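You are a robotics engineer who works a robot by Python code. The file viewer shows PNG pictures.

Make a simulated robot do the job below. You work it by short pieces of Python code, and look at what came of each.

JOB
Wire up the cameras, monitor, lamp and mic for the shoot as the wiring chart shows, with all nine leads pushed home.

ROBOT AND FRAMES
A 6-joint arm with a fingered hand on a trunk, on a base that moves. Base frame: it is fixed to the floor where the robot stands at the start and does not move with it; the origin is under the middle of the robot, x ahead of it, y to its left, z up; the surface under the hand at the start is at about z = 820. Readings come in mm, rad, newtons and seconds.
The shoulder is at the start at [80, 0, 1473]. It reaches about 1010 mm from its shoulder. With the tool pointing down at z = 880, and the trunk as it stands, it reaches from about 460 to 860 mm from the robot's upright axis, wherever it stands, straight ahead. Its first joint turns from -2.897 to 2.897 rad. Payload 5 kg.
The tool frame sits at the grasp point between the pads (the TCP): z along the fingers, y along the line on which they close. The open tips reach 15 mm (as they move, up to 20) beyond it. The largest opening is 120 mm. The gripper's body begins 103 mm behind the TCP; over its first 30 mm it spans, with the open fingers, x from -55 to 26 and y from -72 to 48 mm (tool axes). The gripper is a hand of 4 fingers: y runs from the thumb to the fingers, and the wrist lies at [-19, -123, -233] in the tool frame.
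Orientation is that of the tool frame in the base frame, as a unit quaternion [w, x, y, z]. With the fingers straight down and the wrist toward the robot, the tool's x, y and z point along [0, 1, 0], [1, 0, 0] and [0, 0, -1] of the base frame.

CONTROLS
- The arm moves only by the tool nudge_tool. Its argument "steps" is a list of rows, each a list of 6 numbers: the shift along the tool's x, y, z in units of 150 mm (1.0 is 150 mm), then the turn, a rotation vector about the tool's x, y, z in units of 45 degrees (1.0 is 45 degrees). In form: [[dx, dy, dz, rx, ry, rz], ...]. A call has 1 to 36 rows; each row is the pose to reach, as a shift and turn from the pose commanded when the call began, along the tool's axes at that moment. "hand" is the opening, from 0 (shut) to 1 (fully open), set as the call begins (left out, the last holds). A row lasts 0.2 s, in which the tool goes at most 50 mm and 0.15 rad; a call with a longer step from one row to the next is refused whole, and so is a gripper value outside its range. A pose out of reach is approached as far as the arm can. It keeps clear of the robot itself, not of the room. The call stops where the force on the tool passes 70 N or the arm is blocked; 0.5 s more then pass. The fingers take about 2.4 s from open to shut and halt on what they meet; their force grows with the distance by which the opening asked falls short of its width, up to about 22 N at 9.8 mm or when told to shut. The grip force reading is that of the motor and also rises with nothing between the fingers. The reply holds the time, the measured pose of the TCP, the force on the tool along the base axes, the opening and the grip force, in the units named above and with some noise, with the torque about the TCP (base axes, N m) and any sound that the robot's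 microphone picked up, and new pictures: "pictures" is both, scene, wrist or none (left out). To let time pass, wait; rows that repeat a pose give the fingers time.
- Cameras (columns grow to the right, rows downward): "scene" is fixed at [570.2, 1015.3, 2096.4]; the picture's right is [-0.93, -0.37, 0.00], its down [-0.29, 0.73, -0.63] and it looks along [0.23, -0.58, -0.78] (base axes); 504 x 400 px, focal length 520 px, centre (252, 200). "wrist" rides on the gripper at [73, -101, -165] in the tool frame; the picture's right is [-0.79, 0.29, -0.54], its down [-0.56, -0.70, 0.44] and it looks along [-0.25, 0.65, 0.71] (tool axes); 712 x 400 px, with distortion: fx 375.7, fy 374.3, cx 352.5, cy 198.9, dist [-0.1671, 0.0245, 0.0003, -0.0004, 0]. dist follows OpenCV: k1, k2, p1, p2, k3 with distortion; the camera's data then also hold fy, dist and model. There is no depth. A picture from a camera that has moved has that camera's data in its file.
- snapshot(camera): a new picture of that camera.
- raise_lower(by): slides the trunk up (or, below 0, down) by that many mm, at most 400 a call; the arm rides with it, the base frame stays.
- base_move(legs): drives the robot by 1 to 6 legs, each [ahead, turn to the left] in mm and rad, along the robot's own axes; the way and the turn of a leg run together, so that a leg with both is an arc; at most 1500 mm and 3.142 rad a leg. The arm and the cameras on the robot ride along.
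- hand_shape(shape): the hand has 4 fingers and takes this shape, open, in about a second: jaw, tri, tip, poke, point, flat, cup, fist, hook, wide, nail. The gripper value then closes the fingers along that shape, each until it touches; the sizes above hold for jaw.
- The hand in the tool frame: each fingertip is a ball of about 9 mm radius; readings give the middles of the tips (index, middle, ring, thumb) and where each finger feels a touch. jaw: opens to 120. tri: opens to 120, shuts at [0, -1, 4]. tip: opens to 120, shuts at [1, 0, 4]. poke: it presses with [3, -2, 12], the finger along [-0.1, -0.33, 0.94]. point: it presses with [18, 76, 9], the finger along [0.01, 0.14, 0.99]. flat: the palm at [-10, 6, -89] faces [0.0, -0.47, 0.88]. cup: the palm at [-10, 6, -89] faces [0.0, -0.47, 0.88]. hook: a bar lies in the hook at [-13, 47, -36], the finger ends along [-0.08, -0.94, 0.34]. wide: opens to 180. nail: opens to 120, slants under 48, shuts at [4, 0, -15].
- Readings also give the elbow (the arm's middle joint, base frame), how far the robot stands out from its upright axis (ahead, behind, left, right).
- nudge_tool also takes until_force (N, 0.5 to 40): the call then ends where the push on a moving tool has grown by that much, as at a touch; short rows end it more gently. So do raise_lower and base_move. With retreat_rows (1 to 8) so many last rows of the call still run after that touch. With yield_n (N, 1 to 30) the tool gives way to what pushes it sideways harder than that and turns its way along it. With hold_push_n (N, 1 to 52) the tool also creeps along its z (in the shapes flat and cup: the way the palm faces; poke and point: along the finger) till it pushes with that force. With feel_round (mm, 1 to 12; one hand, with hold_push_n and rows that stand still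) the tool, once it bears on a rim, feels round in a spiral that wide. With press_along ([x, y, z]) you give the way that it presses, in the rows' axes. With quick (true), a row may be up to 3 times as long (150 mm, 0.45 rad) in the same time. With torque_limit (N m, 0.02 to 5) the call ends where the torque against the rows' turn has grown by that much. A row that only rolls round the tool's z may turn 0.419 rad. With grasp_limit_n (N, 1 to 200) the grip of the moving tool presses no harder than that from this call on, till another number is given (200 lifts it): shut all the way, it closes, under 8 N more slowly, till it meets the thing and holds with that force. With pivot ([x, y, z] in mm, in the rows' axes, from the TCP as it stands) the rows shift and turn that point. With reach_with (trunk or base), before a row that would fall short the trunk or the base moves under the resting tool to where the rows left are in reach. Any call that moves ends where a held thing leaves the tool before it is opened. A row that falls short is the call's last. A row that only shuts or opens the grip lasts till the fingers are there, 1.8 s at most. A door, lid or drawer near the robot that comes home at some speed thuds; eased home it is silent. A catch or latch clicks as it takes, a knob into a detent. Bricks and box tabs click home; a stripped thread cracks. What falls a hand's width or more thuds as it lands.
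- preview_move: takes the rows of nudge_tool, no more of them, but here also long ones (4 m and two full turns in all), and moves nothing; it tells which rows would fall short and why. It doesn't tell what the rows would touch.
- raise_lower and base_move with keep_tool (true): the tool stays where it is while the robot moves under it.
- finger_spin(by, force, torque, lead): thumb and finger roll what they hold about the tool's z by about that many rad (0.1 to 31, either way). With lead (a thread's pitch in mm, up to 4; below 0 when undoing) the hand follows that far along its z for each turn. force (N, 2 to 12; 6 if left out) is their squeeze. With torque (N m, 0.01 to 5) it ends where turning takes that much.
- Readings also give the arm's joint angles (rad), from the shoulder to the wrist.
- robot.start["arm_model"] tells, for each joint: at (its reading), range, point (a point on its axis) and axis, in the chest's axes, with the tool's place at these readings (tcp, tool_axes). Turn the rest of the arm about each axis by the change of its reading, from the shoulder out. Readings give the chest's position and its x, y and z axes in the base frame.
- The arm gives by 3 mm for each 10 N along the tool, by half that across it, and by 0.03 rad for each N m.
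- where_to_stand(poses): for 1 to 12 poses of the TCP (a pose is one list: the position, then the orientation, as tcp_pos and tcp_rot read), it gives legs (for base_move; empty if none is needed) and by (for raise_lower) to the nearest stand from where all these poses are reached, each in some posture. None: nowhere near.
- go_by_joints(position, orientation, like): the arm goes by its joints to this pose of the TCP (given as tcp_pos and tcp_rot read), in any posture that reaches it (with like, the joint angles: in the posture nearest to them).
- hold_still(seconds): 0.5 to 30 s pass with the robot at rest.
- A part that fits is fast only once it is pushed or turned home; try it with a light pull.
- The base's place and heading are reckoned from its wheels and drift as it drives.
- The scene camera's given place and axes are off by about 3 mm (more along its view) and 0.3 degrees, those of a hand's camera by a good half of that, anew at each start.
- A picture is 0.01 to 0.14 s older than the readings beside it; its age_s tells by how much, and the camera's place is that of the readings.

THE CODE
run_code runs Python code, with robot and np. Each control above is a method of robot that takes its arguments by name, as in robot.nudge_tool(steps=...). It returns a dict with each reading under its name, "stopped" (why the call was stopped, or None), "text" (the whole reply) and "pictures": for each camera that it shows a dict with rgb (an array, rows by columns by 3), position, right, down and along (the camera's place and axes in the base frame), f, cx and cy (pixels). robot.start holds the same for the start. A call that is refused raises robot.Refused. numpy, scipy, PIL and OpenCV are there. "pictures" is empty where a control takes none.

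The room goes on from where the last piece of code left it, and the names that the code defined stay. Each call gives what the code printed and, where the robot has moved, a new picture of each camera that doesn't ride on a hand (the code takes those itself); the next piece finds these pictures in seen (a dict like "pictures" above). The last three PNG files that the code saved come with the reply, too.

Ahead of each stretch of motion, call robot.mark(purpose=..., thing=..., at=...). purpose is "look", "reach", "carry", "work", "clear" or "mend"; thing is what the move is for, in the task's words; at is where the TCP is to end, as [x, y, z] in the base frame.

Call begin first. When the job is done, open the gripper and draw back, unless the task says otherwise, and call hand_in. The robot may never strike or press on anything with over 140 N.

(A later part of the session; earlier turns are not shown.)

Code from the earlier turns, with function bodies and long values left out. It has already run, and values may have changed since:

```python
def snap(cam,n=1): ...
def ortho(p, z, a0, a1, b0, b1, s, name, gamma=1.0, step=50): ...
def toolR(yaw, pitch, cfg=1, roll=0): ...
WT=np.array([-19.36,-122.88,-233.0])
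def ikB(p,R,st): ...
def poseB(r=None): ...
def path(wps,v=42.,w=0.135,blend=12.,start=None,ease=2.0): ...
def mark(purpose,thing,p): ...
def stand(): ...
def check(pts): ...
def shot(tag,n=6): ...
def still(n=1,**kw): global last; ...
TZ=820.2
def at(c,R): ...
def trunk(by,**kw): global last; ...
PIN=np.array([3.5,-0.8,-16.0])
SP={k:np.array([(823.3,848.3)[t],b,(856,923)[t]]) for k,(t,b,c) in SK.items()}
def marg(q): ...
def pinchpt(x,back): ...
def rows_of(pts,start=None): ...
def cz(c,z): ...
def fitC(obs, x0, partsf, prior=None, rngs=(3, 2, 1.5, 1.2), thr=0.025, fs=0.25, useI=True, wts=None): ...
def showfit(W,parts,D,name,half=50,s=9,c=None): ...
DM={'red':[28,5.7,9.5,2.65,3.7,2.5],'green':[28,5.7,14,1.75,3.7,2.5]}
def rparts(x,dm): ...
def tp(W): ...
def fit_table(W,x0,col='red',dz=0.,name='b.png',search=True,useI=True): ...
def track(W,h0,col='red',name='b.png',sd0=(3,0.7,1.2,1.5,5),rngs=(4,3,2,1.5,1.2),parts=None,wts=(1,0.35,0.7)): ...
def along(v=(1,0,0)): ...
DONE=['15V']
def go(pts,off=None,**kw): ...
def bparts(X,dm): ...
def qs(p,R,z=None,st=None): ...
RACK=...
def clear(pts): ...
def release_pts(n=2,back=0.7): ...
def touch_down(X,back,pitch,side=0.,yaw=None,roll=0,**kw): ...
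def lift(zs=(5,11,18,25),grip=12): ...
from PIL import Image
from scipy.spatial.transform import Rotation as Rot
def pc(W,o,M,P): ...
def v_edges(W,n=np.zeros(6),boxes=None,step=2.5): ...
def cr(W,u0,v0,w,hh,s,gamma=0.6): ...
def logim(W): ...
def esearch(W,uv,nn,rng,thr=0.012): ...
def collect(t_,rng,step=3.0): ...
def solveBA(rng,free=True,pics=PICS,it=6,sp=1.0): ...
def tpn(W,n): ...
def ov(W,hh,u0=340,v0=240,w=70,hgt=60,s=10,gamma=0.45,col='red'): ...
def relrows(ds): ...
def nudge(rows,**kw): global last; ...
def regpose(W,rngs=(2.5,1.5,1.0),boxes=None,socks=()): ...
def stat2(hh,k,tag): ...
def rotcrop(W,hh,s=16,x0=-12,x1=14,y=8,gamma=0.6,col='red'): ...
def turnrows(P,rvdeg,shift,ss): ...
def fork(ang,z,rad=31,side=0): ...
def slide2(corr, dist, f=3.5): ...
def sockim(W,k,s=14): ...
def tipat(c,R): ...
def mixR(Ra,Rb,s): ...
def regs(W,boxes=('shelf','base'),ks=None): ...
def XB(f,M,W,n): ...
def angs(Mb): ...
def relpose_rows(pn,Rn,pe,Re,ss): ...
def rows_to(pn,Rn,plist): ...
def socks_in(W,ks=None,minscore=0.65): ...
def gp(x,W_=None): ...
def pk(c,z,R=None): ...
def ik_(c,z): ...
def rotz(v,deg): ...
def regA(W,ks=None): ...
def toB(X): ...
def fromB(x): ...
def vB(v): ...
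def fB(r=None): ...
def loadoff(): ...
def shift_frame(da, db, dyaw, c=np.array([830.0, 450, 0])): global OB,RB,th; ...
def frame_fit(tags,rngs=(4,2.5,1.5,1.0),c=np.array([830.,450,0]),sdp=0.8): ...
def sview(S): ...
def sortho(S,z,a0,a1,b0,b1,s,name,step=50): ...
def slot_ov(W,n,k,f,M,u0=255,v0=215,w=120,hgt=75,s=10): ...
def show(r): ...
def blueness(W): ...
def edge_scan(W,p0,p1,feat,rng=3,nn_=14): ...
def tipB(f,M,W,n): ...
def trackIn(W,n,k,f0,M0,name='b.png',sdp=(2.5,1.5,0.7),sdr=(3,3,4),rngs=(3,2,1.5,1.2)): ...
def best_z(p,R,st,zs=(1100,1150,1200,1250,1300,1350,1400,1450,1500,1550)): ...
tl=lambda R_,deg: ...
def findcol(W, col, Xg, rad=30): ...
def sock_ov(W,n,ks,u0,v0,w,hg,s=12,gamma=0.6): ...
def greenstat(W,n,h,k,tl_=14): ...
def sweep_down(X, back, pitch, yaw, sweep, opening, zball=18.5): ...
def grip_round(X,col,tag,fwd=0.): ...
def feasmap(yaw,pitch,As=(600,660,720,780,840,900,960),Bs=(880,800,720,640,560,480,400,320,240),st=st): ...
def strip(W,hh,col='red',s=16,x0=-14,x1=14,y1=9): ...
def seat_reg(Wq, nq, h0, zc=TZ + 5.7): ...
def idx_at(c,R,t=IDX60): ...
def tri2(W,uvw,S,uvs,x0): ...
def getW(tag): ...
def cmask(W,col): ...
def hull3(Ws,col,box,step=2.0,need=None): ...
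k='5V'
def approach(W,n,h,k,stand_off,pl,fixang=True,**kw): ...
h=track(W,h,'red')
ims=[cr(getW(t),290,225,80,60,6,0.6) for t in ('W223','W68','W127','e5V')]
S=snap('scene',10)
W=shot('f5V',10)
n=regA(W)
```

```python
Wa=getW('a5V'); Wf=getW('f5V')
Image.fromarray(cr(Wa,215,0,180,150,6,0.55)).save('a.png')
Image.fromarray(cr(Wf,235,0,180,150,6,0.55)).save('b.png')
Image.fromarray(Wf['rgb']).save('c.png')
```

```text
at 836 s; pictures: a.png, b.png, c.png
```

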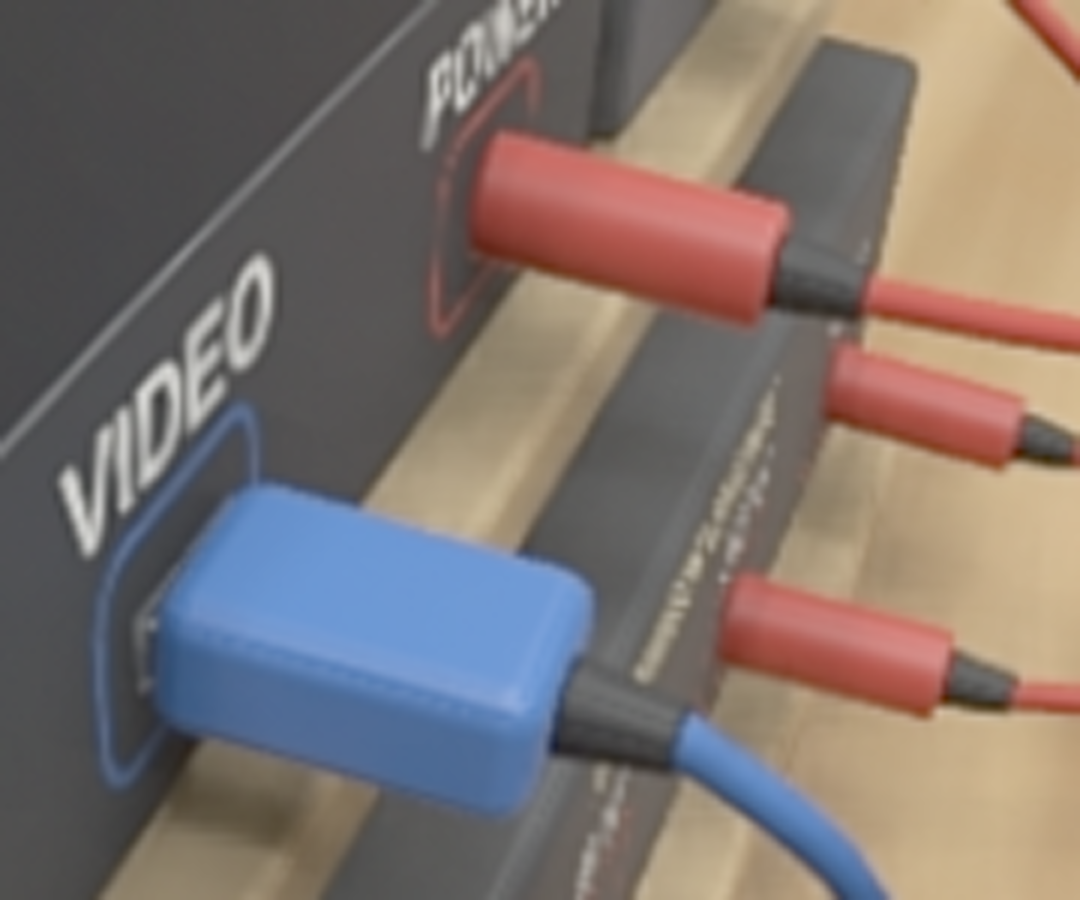

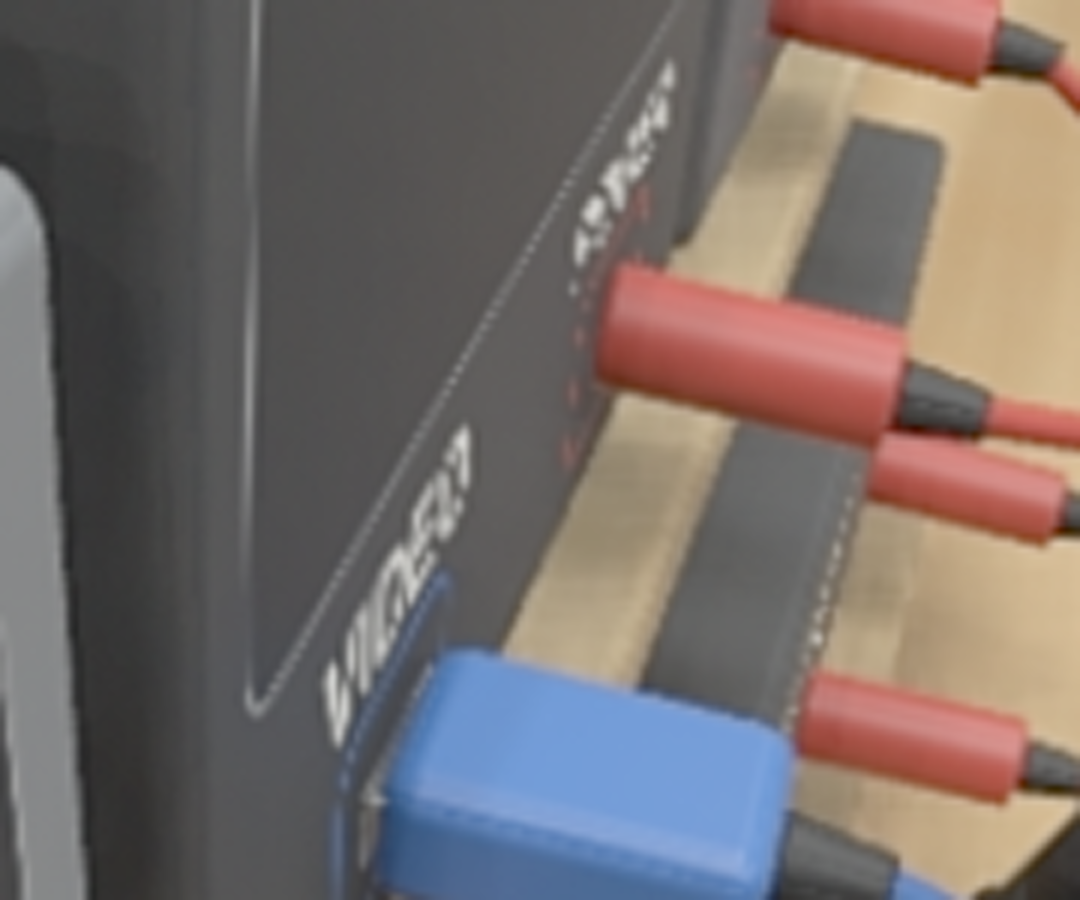

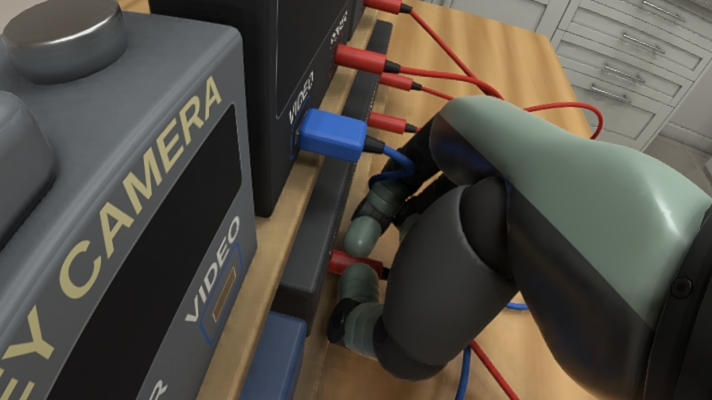

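```python
import io,contextlib
def quiet(f,*a,**k):
    with contextlib.redirect_stdout(io.StringIO()): return f(*a,**k)
COL=lambda k:'blue' if k in('IN_A','IN_B','BC_VID','GC_VID','MON_VID','SW_OUT') else 'green' if k in('PRE_IN','PRE_OUT','MIC_OUT','BC_MIC') else 'red'
def gapfit(W,k,n=None,name=None):
    n=quiet(regA,W) if n is None else n; p,R=tp(W); Rn=Rot.from_rotvec(n[3:]*1e-3).as_matrix(); col=COL(k)
    def pf(x,W):
        c=SP[k]+x[:3]
        P=bparts([c[0],c[1],c[2],x[3],x[4],0],DM['blue']) if col=='blue' else rparts([c[0],c[1],c[2],x[3],x[4]],DM[col])
        return [(Q-p-n[:3])@Rn+p for Q in (P[0],P[2])]
    best=None
    for g in (0,-1.5):
        x,e,D,sd=fitC([W],np.r_[g,0,0,0,0],pf,lambda x:x[1:]/np.r_[0.5,0.5,1.5,1.5],rngs=(2.5,2,1.5,1.2),wts=(1,0.4),useI=True)
        sc=sum(d[7].sum() for d in D)/(e+0.15)
        if best is None or sc>best[0]: best=(sc,x,e,D,sd)
    _,x,e,D,sd=best
    if name: showfit(W,pf(x,W),D,name,s=8)
    return x,e,sum(len(d[2]) for d in D)
for t,ks in (('a5V',['MON_VID','MON_PWR','12V','15V']),('c5V',['MON_VID','MON_PWR','12V','15V']),('f5V',['MON_VID','MON_PWR','12V','15V']),('lay10',['BC_VID','MIC_OUT','PRE_IN','GC_PWR']),('lay11',['BC_VID','MIC_OUT','PRE_IN','GC_PWR']),('relGC',['IN_B','SW_OUT','MON_VID','GC_PWR','MON_PWR','LAMP']),('W219',['IN_B','SW_OUT','MON_VID']),('lay1',['IN_B','SW_OUT','MON_VID','GC_PWR','LAMP'])):
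    W_=getW(t); n_=quiet(regA,W_)
    for k_ in ks:
        try: x,e,c=gapfit(W_,k_,n_); print(t,k_,x.round(1),round(e,2),c)
        except Exception as ex: print(t,k_,'fail')
```

```text
a5V MON_VID [-1.  -0.   0.1  2.9  4. ] 0.2 231
a5V MON_PWR [-0.9  0.6  0.6 -1.4  0.4] 0.26 150
a5V 12V [-0.4 -0.   0.2 -0.1 -0.1] 0.11 116
a5V 15V [-0.3  0.  -0.  -0.4  0.9] 0.07 99
c5V MON_VID [-0.9 -0.   0.   1.6  2.7] 0.29 227
c5V MON_PWR [-0.8  0.6  0.5 -0.9  0.2] 0.28 155
c5V 12V [-0.2 -0.   0.2 -0.1 -0.1] 0.1 116
c5V 15V [-0.2  0.  -0.  -0.8  0.7] 0.06 97
f5V MON_VID [ 0.  -1.2 -0.9 -1.1  0.1] 0.2 201
f5V MON_PWR [-0.7  0.9  0.7 -0.5  0.1] 0.22 157
f5V 12V [-0.2 -0.   0.1 -0.1 -0.3] 0.11 116
f5V 15V [-0.2  0.1 -0.1 -1.   0.2] 0.12 96
lay10 BC_VID [ 0.4  0.2 -0.2  0.4  0.8] 0.13 154
lay10 MIC_OUT [-3.4  1.1  3.  -0.9 -0.5] 0.16 163
lay10 PRE_IN [ 0.3 -0.3  0.1 -0.3  0.1] 0.19 124
lay10 GC_PWR [-0.3  0.   0.2 -0.1 -0.2] 0.18 109
lay11 BC_VID [ 0.3  0.3 -0.   0.1  0.6] 0.2 161
lay11 MIC_OUT [-4.9  1.4  3.6 -1.4 -1.4] 0.13 171
lay11 PRE_IN [-0.1 -0.2  0.7 -0.4 -0. ] 0.2 132
lay11 GC_PWR [-0.3  0.   0.2 -0.2 -0.3] 0.16 113
relGC IN_B [-0.4  0.1 -1.2 -1.2  0.1] 0.2 137
relGC SW_OUT [ 0.4  0.4 -0.1  2.7 -0.2] 0.18 71
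relGC MON_VID [-0.7  0.2 -0.2 -0.7  2.7] 0.18 116
relGC GC_PWR [-0.2  0.2  0.5 -0.3 -0.7] 0.22 137
relGC MON_PWR [-0.7 -0.   0.1 -0.1  0. ] 0.11 85
relGC LAMP [-0.3  0.  -0.  -0.4  1.3] 0.07 71
W219 IN_B [-0.3  0.  -1.5 -1.7  0.2] 0.19 169
W219 SW_OUT [-0.2  0.3 -0.   1.5 -0.1] 0.19 39
W219 MON_VID [-0.9  0.1 -0.1 -3.4  1. ] 0.18 131
lay1 IN_B [-0.5  0.2 -0.1 -0.6 -0.1] 0.11 132
lay1 SW_OUT [-0.5  0.2 -0.   1.2 -3.2] 0.15 129
lay1 MON_VID [-0.4  0.3 -0.  -1.9  5.1] 0.16 118
lay1 GC_PWR [-2.  -0.3  2.4  1.3  0.1] 0.16 116
lay1 LAMP [-0.3  0.   0.  -2.7  0.7] 0.15 78
at 836 s; pictures: none, as the robot has not moved
```

```python
def ovk(W,k,n,x=np.zeros(5),half=45,s=6):
    p,R=tp(W); Rn=Rot.from_rotvec(n[3:]*1e-3).as_matrix(); col=COL(k); c=SP[k]+x[:3]
    P=bparts([c[0],c[1],c[2],x[3],x[4],0],DM['blue']) if col=='blue' else rparts([c[0],c[1],c[2],x[3],x[4]],DM[col])
    return showfit(W,[(Q-p-n[:3])@Rn+p for Q in (P[0],P[2])],[],None,half=half,s=s)
ims=[]
for t in ('lay11','lay9','lay7','W196'):
    W_=getW(t); n_=quiet(regA,W_); ims.append(ovk(W_,'MIC_OUT',n_))
Image.fromarray(np.vstack([np.hstack(ims[:2]),np.hstack(ims[2:])])).save('a.png')
ims=[]
for t in ('a5V','f5V','W219','relGC'):
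    W_=getW(t); n_=quiet(regA,W_); ims.append(ovk(W_,'MON_VID',n_,half=55,s=5))
Image.fromarray(np.vstack([np.hstack([i[:380,:550] for i in ims[:2]]),np.hstack([i[:380,:550] for i in ims[2:]])])).save('b.png')
```

```text
at 836 s; pictures: a.png, b.png
```

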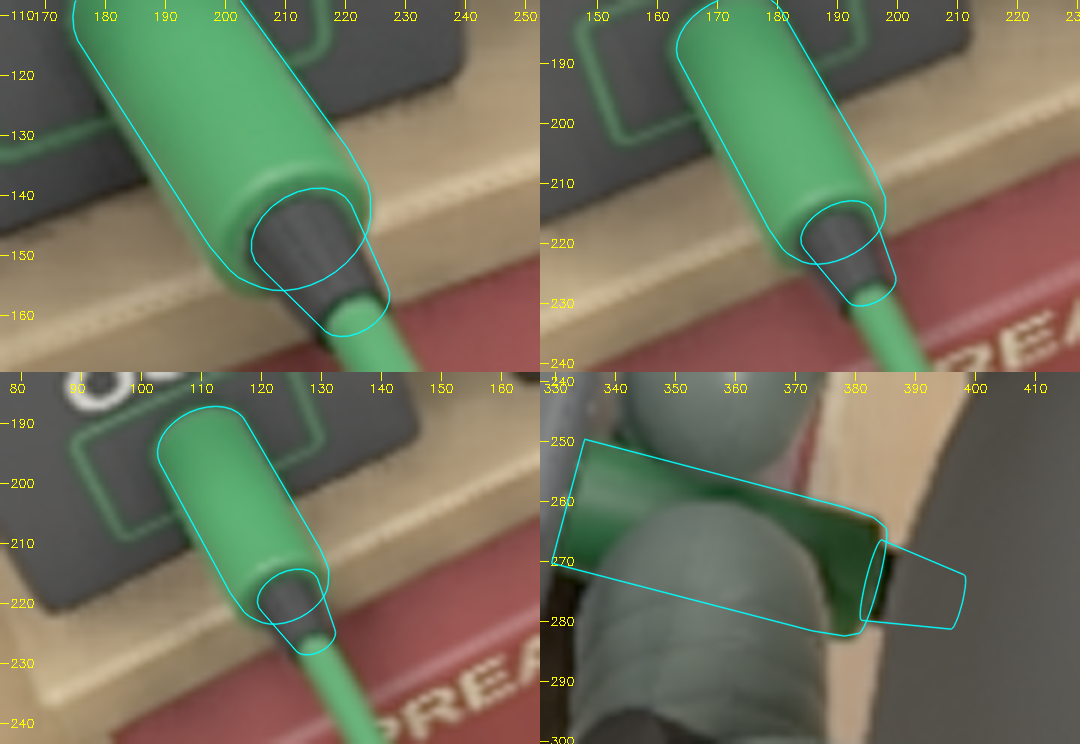

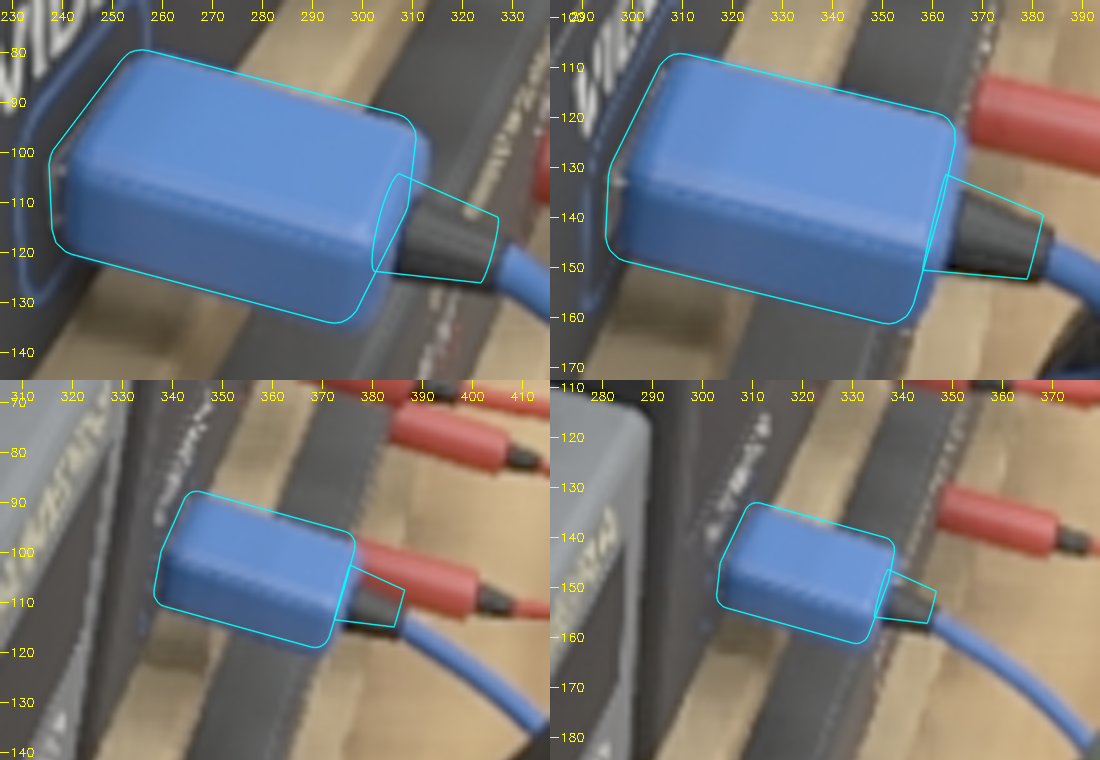

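```python
st_=stand(); print(st_)
def yawrow(c,pitch,z,roll=0):
    row=''
    for y in range(-180,181,10):
        s=[q for q in ikB(*at(c,toolR(y,pitch,1,roll)),tuple(st_[:3])+(z,)) if q[4]<0 and q[1]>-0.27 and marg(q)>0.05]
        row+='#' if s else '.'
        if y in(-90,0,90): row+='|'
    return row
for c in ([633,730,TZ+10],[633,730,TZ+60],[680,750,TZ+130],[740,770,TZ+200],[778,770,TZ+330]):
    print(c)
    for pitch in (10,24):
        for z in (1445,1500,1558): print('  ',pitch,z,yawrow(c,pitch,z))
for z in (1500,1558): print(qs(*at([633,730,TZ+10],toolR(-155,24)),z=z), qs(*at([633,730,TZ+10],toolR(180,24)),z=z))
```

```text
(np.float64(219.6379037848768), np.float64(767.7037986868), np.float64(0.8124097852290002), np.float64(1445.3999999999999))
[633, 730, 830.2]
   10 1445 ..........|......###|.........|.#######.
   10 1500 ##........|....#####|.........|.########
   10 1558 #########.|..#######|#........|#########
   24 1445 ..........|.....##..|.........|######...
   24 1500 #.........|...#####.|.........|#########
   24 1558 ##########|...#####.|........#|#########
[633, 730, 880.2]
   10 1445 ..........|.......##|.........|.#####...
   10 1500 ..........|......###|.........|.#######.
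   10 1558 ##........|....#####|.........|.########
   24 1445 ..........|......#..|.........|#####....
   24 1500 ..........|.....##..|.........|######...
   24 1558 #.........|...#####.|.........|#########
[680, 750, 950.2]
   10 1445 ..........|.........|####...##|#####....
   10 1500 ..........|........#|###.....#|#######..
   10 1558 ..........|......###|###......|########.
   24 1445 ..........|.......##|#......##|####.....
   24 1500 ..........|......###|........#|#####....
   24 1558 ..........|.....####|........#|#######..
[740, 770, 1020.2]
   10 1445 ..........|.........|.########|####.....
   10 1500 ..........|.........|#########|######...
   10 1558 ..........|........#|#########|#######..
   24 1445 ..........|........#|#########|###......
   24 1500 ..........|.......##|#########|#####....
   24 1558 ..........|......###|#########|######...
[778, 770, 1150.2]
   10 1445 ..........|.........|.........|.........
   10 1500 ..........|.........|...######|##.......
   10 1558 ..........|.........|.########|####.....
   24 1445 ..........|.........|...######|.........
   24 1500 ..........|.........|.########|##.......
   24 1558 ..........|........#|#########|####.....
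(array([ 0.22,  0.34,  1.02,  0.32, -2.04, -2.03]), np.float64(-0.04)) (array([ 0.36,  0.26,  1.13,  0.51, -1.95, -1.72]), np.float64(0.05))
(array([ 0.22,  0.44,  0.66,  0.3 , -1.8 , -2.11]), np.float64(0.21)) (array([ 0.36,  0.34,  0.83,  0.48, -1.76, -1.83]), np.float64(0.25))
at 836 s; pictures: none, as the robot has not moved
```

```python
p0,R0,rel=release_pts(2,0.7)
pts=path([(p0+[-10,0,20],R0),(p0+[-32,10,42],R0),(p0+[-50,34,75],R0)],v=14,w=0.1,blend=8,start=(p0,R0))
mark('clear','red lead in power bank 5 V',pts[-1][0]+[0,0,110])
go(rel+pts,off=loadoff(),hand=21/120)
W=shot('rel5V',6); Image.fromarray(W['rgb']).save('a.png')
```

```text
t 838.6 p [758.4 355.  921.9] F [ 0.2 -0.1  0.2] w 22.5 gf 0.0 stop
at 839 s; pictures: scene, a.png
```

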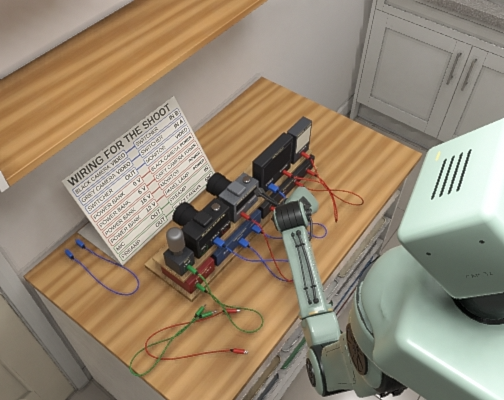

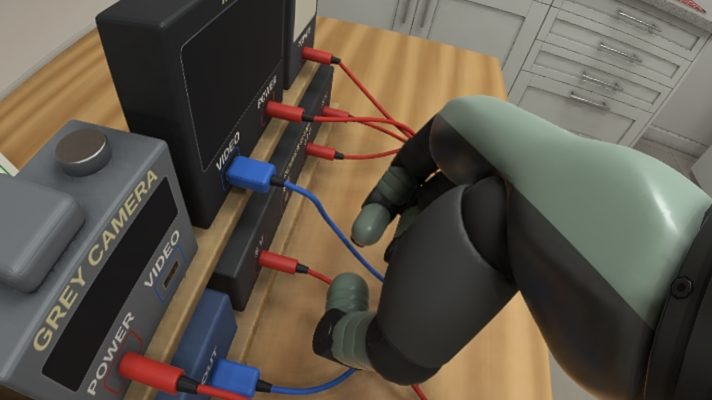

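```python
trunk(112)
S=snap('scene',10); sortho(S,TZ+5.5,580,700,670,790,7,'a.png',step=20)
X=np.array([615,720,TZ+5.5,-150,0]); c=pinchpt(X,20.5); Rg_=toolR(205,24)
wps=[at([740,480,1035],toolR(45,22)),at([725,630,1005],toolR(105,20)),at([690,715,950],toolR(150,20)),at(cz(c+[8,0,0],TZ+68),toolR(185,22)),at(cz(c,TZ+33),Rg_)]
pts=path(wps,v=40,w=0.135,blend=9); q=check(pts); clear(pts); print([round(marg(x),2) for x in q], q[:,1].round(2))
print(robot.preview_move(steps=rows_of(pts))['text'][:300])
```

```text
t 840.5 p [ 758.2  355.1 1033.4] F [ 0.5 -0.2  0.7] w 22.5 gf 0.0 stop 
n 29 qmin [ 0.22  0.04  0.87 -0.29 -1.97 -2.07] qmax [ 0.8   0.37  1.86  0.73 -1.16  1.07] nan 0 maxstep 0.16
clearance cam, wrist, body [148.  20.  52.] at rows [28 28 18]
[np.float64(0.82), np.float64(0.79), np.float64(0.76), np.float64(0.73), np.float64(0.72), np.float64(0.71), np.float64(0.7), np.float64(0.71), np.float64(0.7), np.float64(0.65), np.float64(0.6), np.float64(0.55), np.float64(0.5), np.float64(0.45), np.float64(0.4), np.float64(0.35), np.float64(0.3), np.float64(0.26), np.float64(0.22), np.float64(0.19), np.float64(0.15), np.float64(0.12), np.float64(0.09), np.float64(0.06), np.float64(0.05), np.float64(0.04), np.float64(0.05), np.float64(0.07), np.float64(0.08)] [0.16 0.13 0.1  0.08 0.06 0.05 0.05 0.04 0.04 0.05 0.05 0.06 0.08 0.09 0.1  0.12 0.13 0.15 0.16 0.18 0.19 0.21 0.23 0.25 0.26 0.28 0.31 0.35 0.37]
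every row is in reach
fingertips at the last pose, as now bent (base frame): [[821.0, 546.0, 853.0], [856.0, 527.0, 885.0], [879.0, 526.0, 884.0], [829.0, 507.0, 855.0]]
at 840 s; pictures: scene, a.png
```

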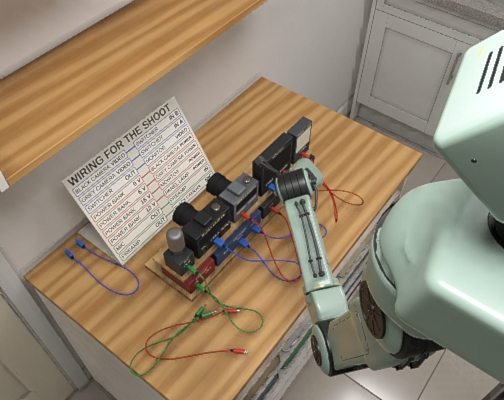

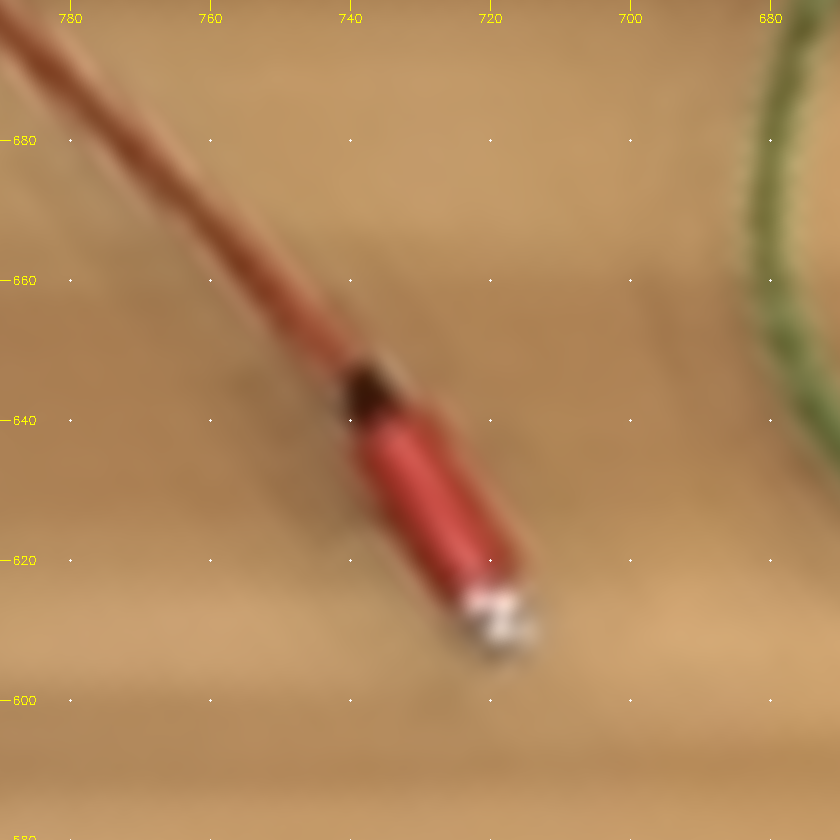

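```python
print(RACK, WT)
X=np.array([616,720.5,TZ+5.5,-148,0]); c=pinchpt(X,20.5)
for pit in (24,21,18):
  for rl in (0,6):
    P_=at(cz(c,TZ+9),toolR(207,pit,1,rl)); print(pit,rl,(P_[0]+P_[1]@WT).round(),qs(*P_)); clear([P_])
```

```text
[(811, 1000, 84, 692, 820, 835), (823, 1000, 92, 685, 835, 893), (836, 1000, 90, 688, 887, 905), (848, 885, 193, 343, 905, 1041), (848, 885, 93, 179, 905, 1031), (848, 1000, 360, 625, 905, 1002), (848, 920, 630, 690, 905, 1022)] [ -19.36 -122.88 -233.  ]
24 0 [ 786.  672. 1018.] (array([ 0.21,  0.43,  0.69,  0.28, -1.82, -2.13]), np.float64(0.19))
clearance cam, wrist, body [143.  14.  72.] at rows [0 0 0]
24 6 [ 777.  690. 1030.] (array([ 0.18,  0.35,  0.85,  0.24, -1.83, -2.06]), np.float64(0.18))
clearance cam, wrist, body [152.  24.  83.] at rows [0 0 0]
21 0 [ 777.  668. 1024.] (array([ 0.22,  0.38,  0.78,  0.3 , -1.83, -2.15]), np.float64(0.17))
clearance cam, wrist, body [152.  23.  77.] at rows [0 0 0]
21 6 [ 768.  686. 1035.] (array([ 0.19,  0.31,  0.93,  0.25, -1.83, -2.09]), np.float64(0.18))
clearance cam, wrist, body [160.  34.  88.] at rows [0 0 0]
18 0 [ 768.  663. 1029.] (array([ 0.24,  0.34,  0.86,  0.32, -1.84, -2.18]), np.float64(0.17))
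clearance cam, wrist, body [160.  32.  84.] at rows [0 0 0]
18 6 [ 758.  682. 1040.] (array([ 0.2 ,  0.28,  1.  ,  0.27, -1.83, -2.11]), np.float64(0.18))
clearance cam, wrist, body [169.  44.  92.] at rows [0 0 0]
at 840 s; pictures: none, as the robot has not moved
```

```python
Rg_=toolR(207,22)
wps=[at([740,480,1035],toolR(45,22)),at([720,630,1000],toolR(105,20)),at([682,718,940],toolR(150,20)),at(cz(c+[4,0,0],TZ+60),toolR(187,22)),at(cz(c,TZ+32),Rg_)]
pts=path(wps,v=40,w=0.135,blend=9); q=check(pts); clear(pts); print(min(marg(x) for x in q))
mark('reach','red lead for black camera power',at(cz(c,TZ+9),Rg_)[0])
go(pts,hand=21/120)
W=shot('hovR2',8)
Image.fromarray(W['rgb']).save('a.png')
X=fit_table(W,[616,720.5,212],'red')
```

```text
n 29 qmin [ 0.22  0.04  0.9  -0.29 -1.96 -2.11] qmax [ 0.8   0.35  1.86  0.73 -1.16  1.07] nan 0 maxstep 0.16
clearance cam, wrist, body [149.  24.  57.] at rows [28 28 17]
0.051092359728349246
t 846.5 p [628.5 731.  836.1] F [-0.5  0.1 -0.6] w 22.3 gf 0.0 stop 
table [618.  717.1 825.7 210.2   0. ] res 0.06 n 56
at 847 s; pictures: scene, a.png, b.png
```

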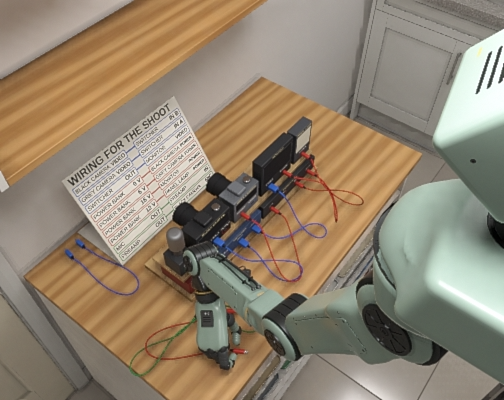

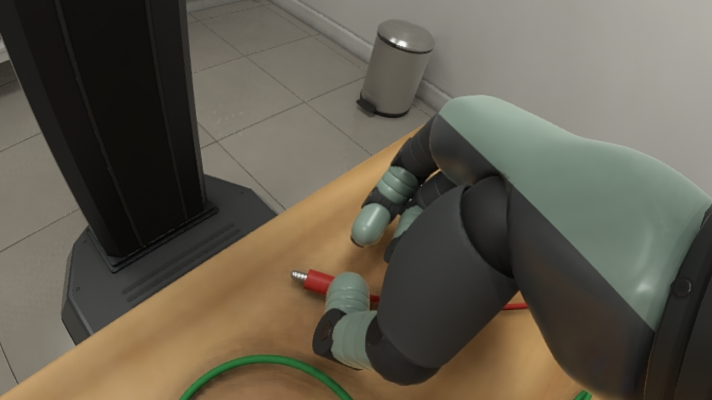

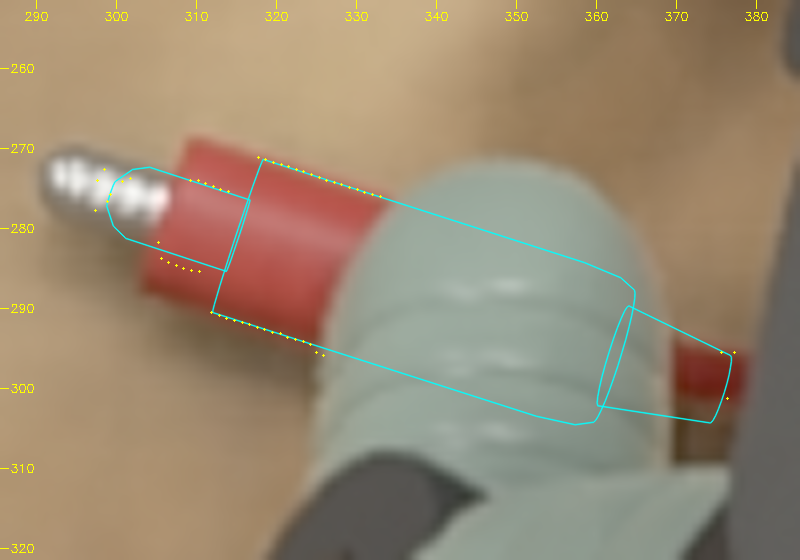

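```python
X=fit_table(W,[613.4,714.4,211],'red',name='c.png')
touch_down(X,20.5,22,0,X[3]-5)
h0=grip_round(X,'red','gR2')
```

```text
table [613.5 714.3 825.7 210.8   0. ] res 0.06 n 68
t 848.6 p [630.1 725.1 814.6] F [-0.  -0.3  1.5] w 22.3 gf 0.1 stop stopped in row 7: the force on the
   | touch: [[-2.1, 14.2, -7.1], -, -, [-3.5, -20.3, -6.7]]
pinch [632.3 727.1 831.3] aim [631.1 724.8 825.7] tips z [10.2, 11.9]
t 849.9 p [630.9 724.9 813.4] F [-0.5 -0.2  1.2] w 7.2 gf 5.2 stop 
   | mean F [ 0.1 -0.6  3.3]
   | touch: [[2.4, 3.6, -13.2], -, -, [1.5, -9.6, -11.8]]
t 851.0 p [631.3 724.9 813.6] F [ 0.  -0.5  3.7] w 4.5 gf 14.6 stop 
   | mean F [ 0.3 -0.6  3. ]
   | touch: [[3.9, 3.6, -12.6], -, -, [4.3, -8.0, -10.8]]
table [616.4 712.2 826.2 211.6   0. ] res 0.09 n 109
h [22.4 -4.9 -4.5 -5.5 22. ] back 21.4 axis-pin [-1.5 -0.5  3.6]
at 851 s; pictures: scene, c.png, b.png, a.png
```

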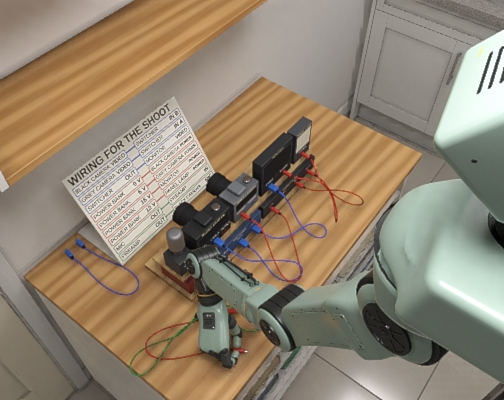

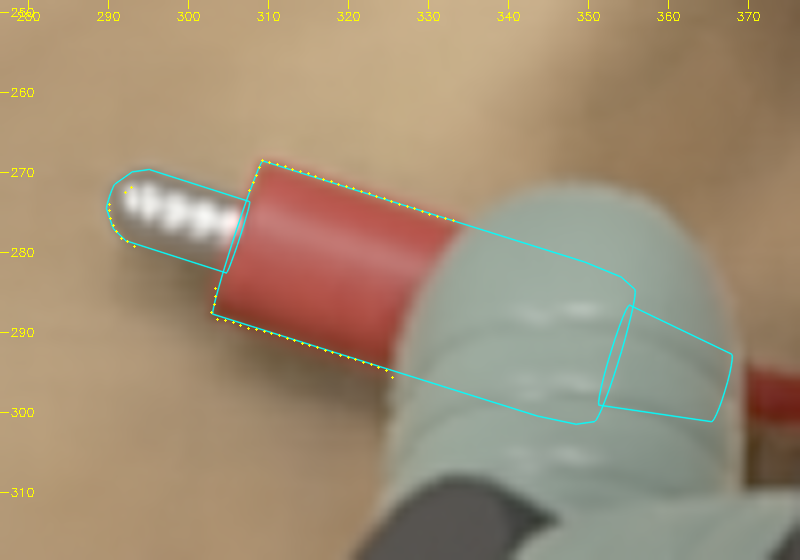

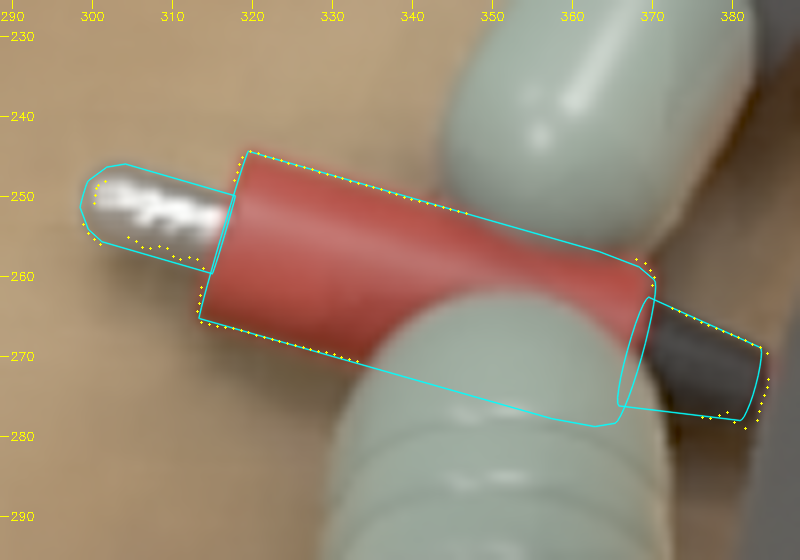

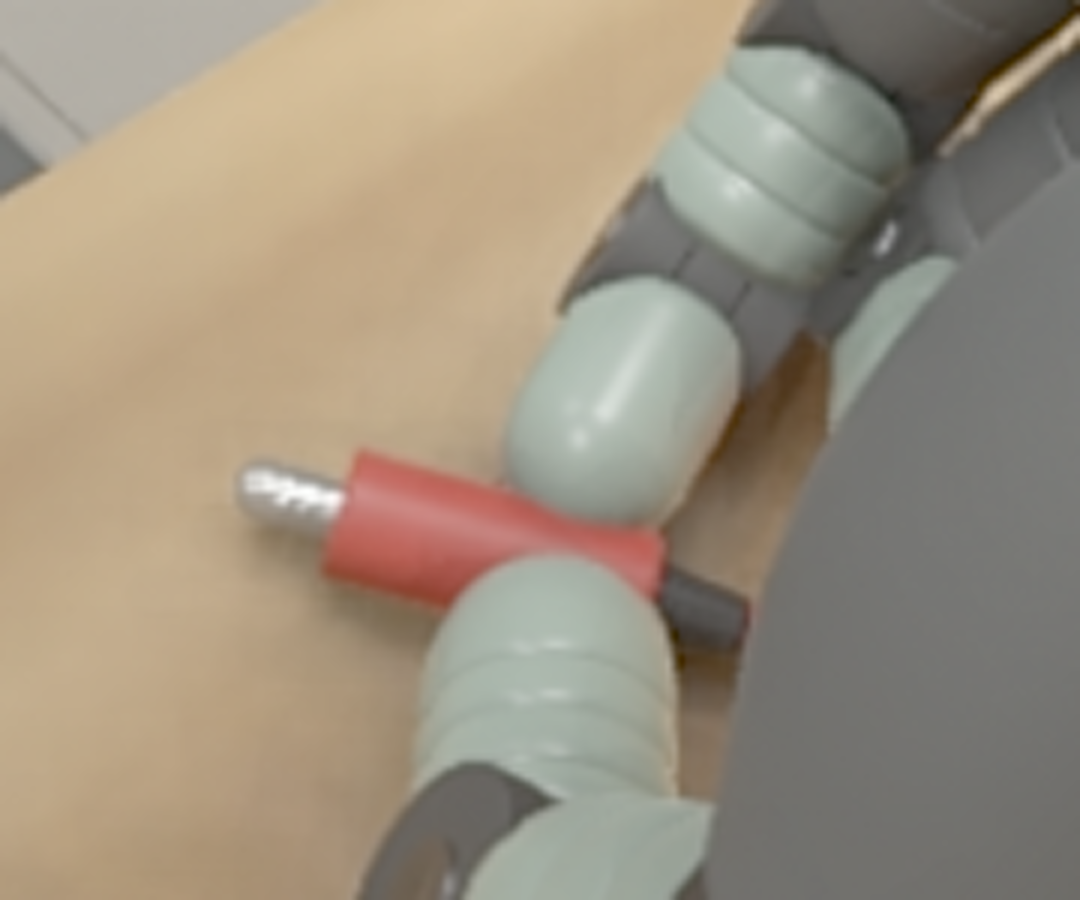

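```python
st_=stand()
def bestYP(c,yaws=range(-40,181,20),pits=(10,25,40,55,70,85)):
    print(c); print('     '+' '.join('%4d'%y for y in yaws))
    for pit in pits:
        row=[]
        for y in yaws:
            s=[q for q in ikB(*at(c,toolR(y,pit)),st_) if q[4]<0 and q[1]>-0.27]
            row.append('%4.1f'%marg(s[0]) if s and marg(s[0])>0 else '   .')
        print('%4d '%pit+' '.join(row))
for c in ([750,775,1050],[775,770,1180],[780,770,1300],[780,770,1400],[700,850,1370],[740,850,1370]): bestYP(c)
```

```text
[750, 775, 1050]
      -40  -20    0   20   40   60   80  100  120  140  160  180
  10    .    .  0.1  0.3  0.5  0.4  0.4  0.5  0.4  0.2  0.1    .
  25    .  0.0  0.3  0.5  0.4  0.4  0.5  0.5  0.3  0.1    .    .
  40    .  0.2  0.5    .    .  0.5  0.6  0.5  0.2  0.1    .    .
  55  0.0  0.3  0.5    .    .    .  0.7  0.4  0.2  0.0    .    .
  70    .  0.0  0.2    .    .    .  0.7  0.4  0.2    .    .    .
  85  0.1    .    .    .    .  0.9  0.7  0.4  0.1    .    .    .
[775, 770, 1180]
      -40  -20    0   20   40   60   80  100  120  140  160  180
  10    .    .    .    .  0.1  0.2  0.2  0.2  0.1    .    .    .
  25    .    .  0.0  0.2  0.2  0.2  0.3  0.2  0.1    .    .    .
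  40    .  0.0  0.3  0.2  0.2  0.2  0.4  0.2  0.1    .    .    .
  55    .  0.2  0.4  0.2  0.2  0.3  0.5  0.3  0.1    .    .    .
  70  0.0  0.3  0.4    .    .  0.4  0.6  0.3  0.1    .    .    .
  85  0.1  0.1  0.2    .    .  0.6  0.7  0.4  0.1    .    .    .
[780, 770, 1300]
      -40  -20    0   20   40   60   80  100  120  140  160  180
  10    .    .    .    .    .    .    .    .    .    .    .    .
  25    .    .    .    .    .    .    .    .    .    .    .    .
  40    .    .  0.0  0.1  0.0  0.1  0.1  0.0    .    .    .    .
  55    .  0.1  0.2  0.0  0.0  0.1  0.3  0.2    .    .    .    .
  70  0.0  0.3  0.2  0.1  0.1  0.2  0.4  0.3  0.0    .    .    .
  85  0.1  0.4  0.3    .    .  0.3  0.5  0.3  0.1    .    .    .
[780, 770, 1400]
      -40  -20    0   20   40   60   80  100  120  140  160  180
  10    .    .    .    .    .    .    .    .    .    .    .    .
  25    .    .    .    .    .    .    .    .    .    .    .    .
  40    .    .    .    .    .    .    .    .    .    .    .    .
  55    .    .  0.1    .    .  0.0  0.1  0.1    .    .    .    .
  70  0.0  0.2  0.1    .    .  0.0  0.3  0.2  0.0    .    .    .
  85  0.2  0.3  0.1    .    .  0.1  0.3  0.3  0.1    .    .    .
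[700, 850, 1370]
      -40  -20    0   20   40   60   80  100  120  140  160  180
  10    .    .    .    .    .    .    .    .    .    .    .    .
  25    .    .    .    .    .    .    .    .    .    .    .    .
  40    .    .    .    .    .    .    .    .    .    .    .    .
  55    .    .  0.0    .    .    .    .  0.1    .    .    .    .
  70    .  0.0  0.0    .    .    .  0.0  0.2  0.1    .    .    .
  85    .  0.2  0.1    .    .    .  0.1  0.3  0.2    .    .    .
[740, 850, 1370]
      -40  -20    0   20   40   60   80  100  120  140  160  180
  10    .    .    .    .    .    .    .    .    .    .    .    .
  25    .    .    .    .    .    .    .    .    .    .    .    .
  40    .    .    .    .    .    .    .    .    .    .    .    .
  55    .    .  0.1    .    .    .  0.0  0.1    .    .    .    .
  70    .  0.1  0.1    .    .    .  0.1  0.3  0.1    .    .    .
  85    .  0.2  0.2  0.0    .  0.0  0.2  0.4  0.2    .    .    .
at 851 s; pictures: none, as the robot has not moved
```

```python
p,R=poseB(); c0=p+R@PIN
up=lift((5,11,18,25))
wps=[at(c0+[12,10,60],toolR(185,21)),at([690,765,950],toolR(148,21)),at([745,790,1030],toolR(110,28)),at([772,795,1130],toolR(88,42))]
pts=up+path(wps,v=26,w=0.125,blend=10,start=up[-1]); q=check(pts); clear(pts); print(min(marg(x) for x in q))
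mark('carry','red lead to black camera power',SP['BC_PWR']+[-20,0,-10])
go(pts,grasp_limit_n=12,hand=0)
S=snap('scene',8); Image.fromarray(S['rgb'][230:400,100:300]).resize((1200,1020),Image.LANCZOS).save('a.png')
W=shot('liftR2',4); Image.fromarray(W['rgb']).save('b.png')
```

```text
n 23 qmin [ 0.24  0.02  0.78  0.3  -1.96 -2.14] qmax [ 0.4   0.39  2.04  0.78 -1.5   0.1 ] nan 0 maxstep 0.14
clearance cam, wrist, body [150.  20.  63.] at rows [ 0  0 16]
0.04745758961866153
t 856.1 p [ 770.8  804.5 1115.5] F [ 0.1  0.3 -0.2] w 1.9 gf 5.4 stop 
   | touch: [[3.0, 2.8, -10.0], -, -, [3.1, -8.4, -10.6]]
at 856 s; pictures: scene, a.png, b.png
```

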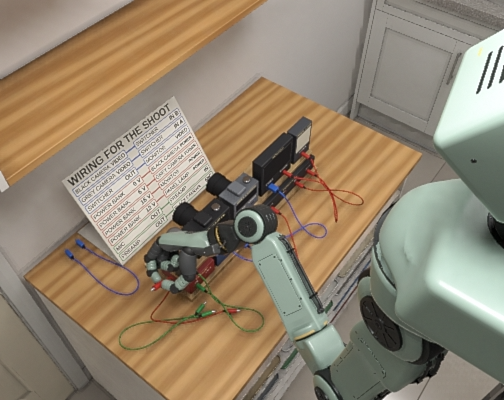

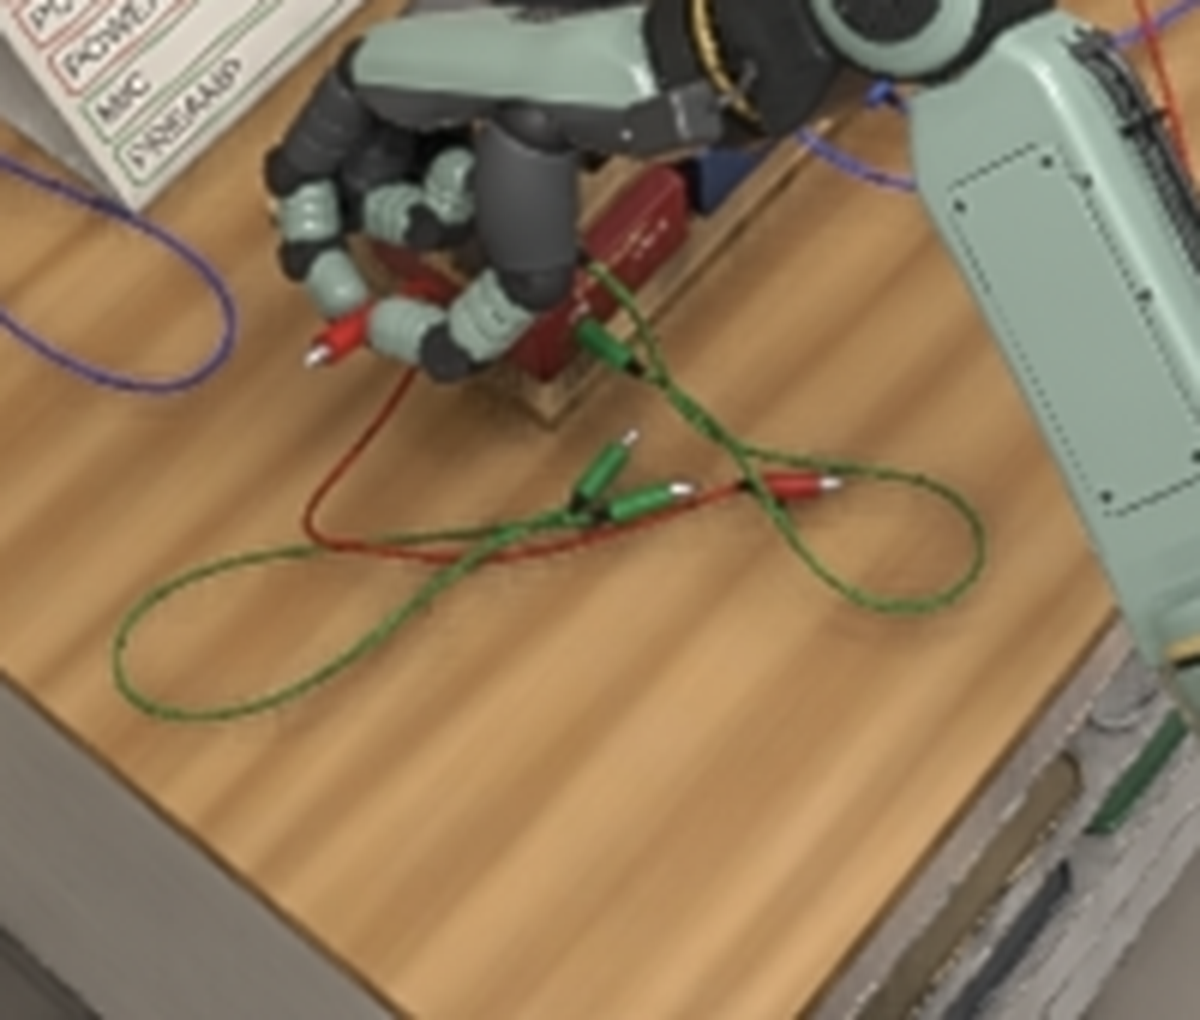

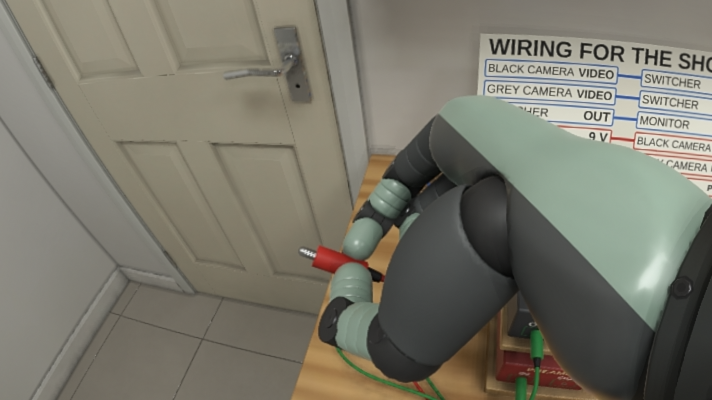

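```python
wps=[at([775,785,1230],toolR(86,60)),at([775,778,1300],toolR(86,72))]
pts=path(wps,v=16,w=0.1,blend=10); q=check(pts); print(min(marg(x) for x in q))
go(pts)
S=snap('scene',8); Image.fromarray(S['rgb'][230:400,100:300]).resize((1200,1020),Image.LANCZOS).save('a.png')
```

```text
n 13 qmin [ 0.39  0.02  2.05  0.8  -1.58  0.12] qmax [ 0.54  0.16  2.1   1.24 -1.5   0.52] nan 0 maxstep 0.04
0.4286401910863702
t 859.3 p [ 777.3  789.8 1292.5] F [ 0.4  0.2 -0.9] w 1.7 gf 4.8 stop 
   | touch: [[4.0, 3.4, -10.9], -, -, [2.9, -7.3, -11.1]]
at 859 s; pictures: scene, a.png
```

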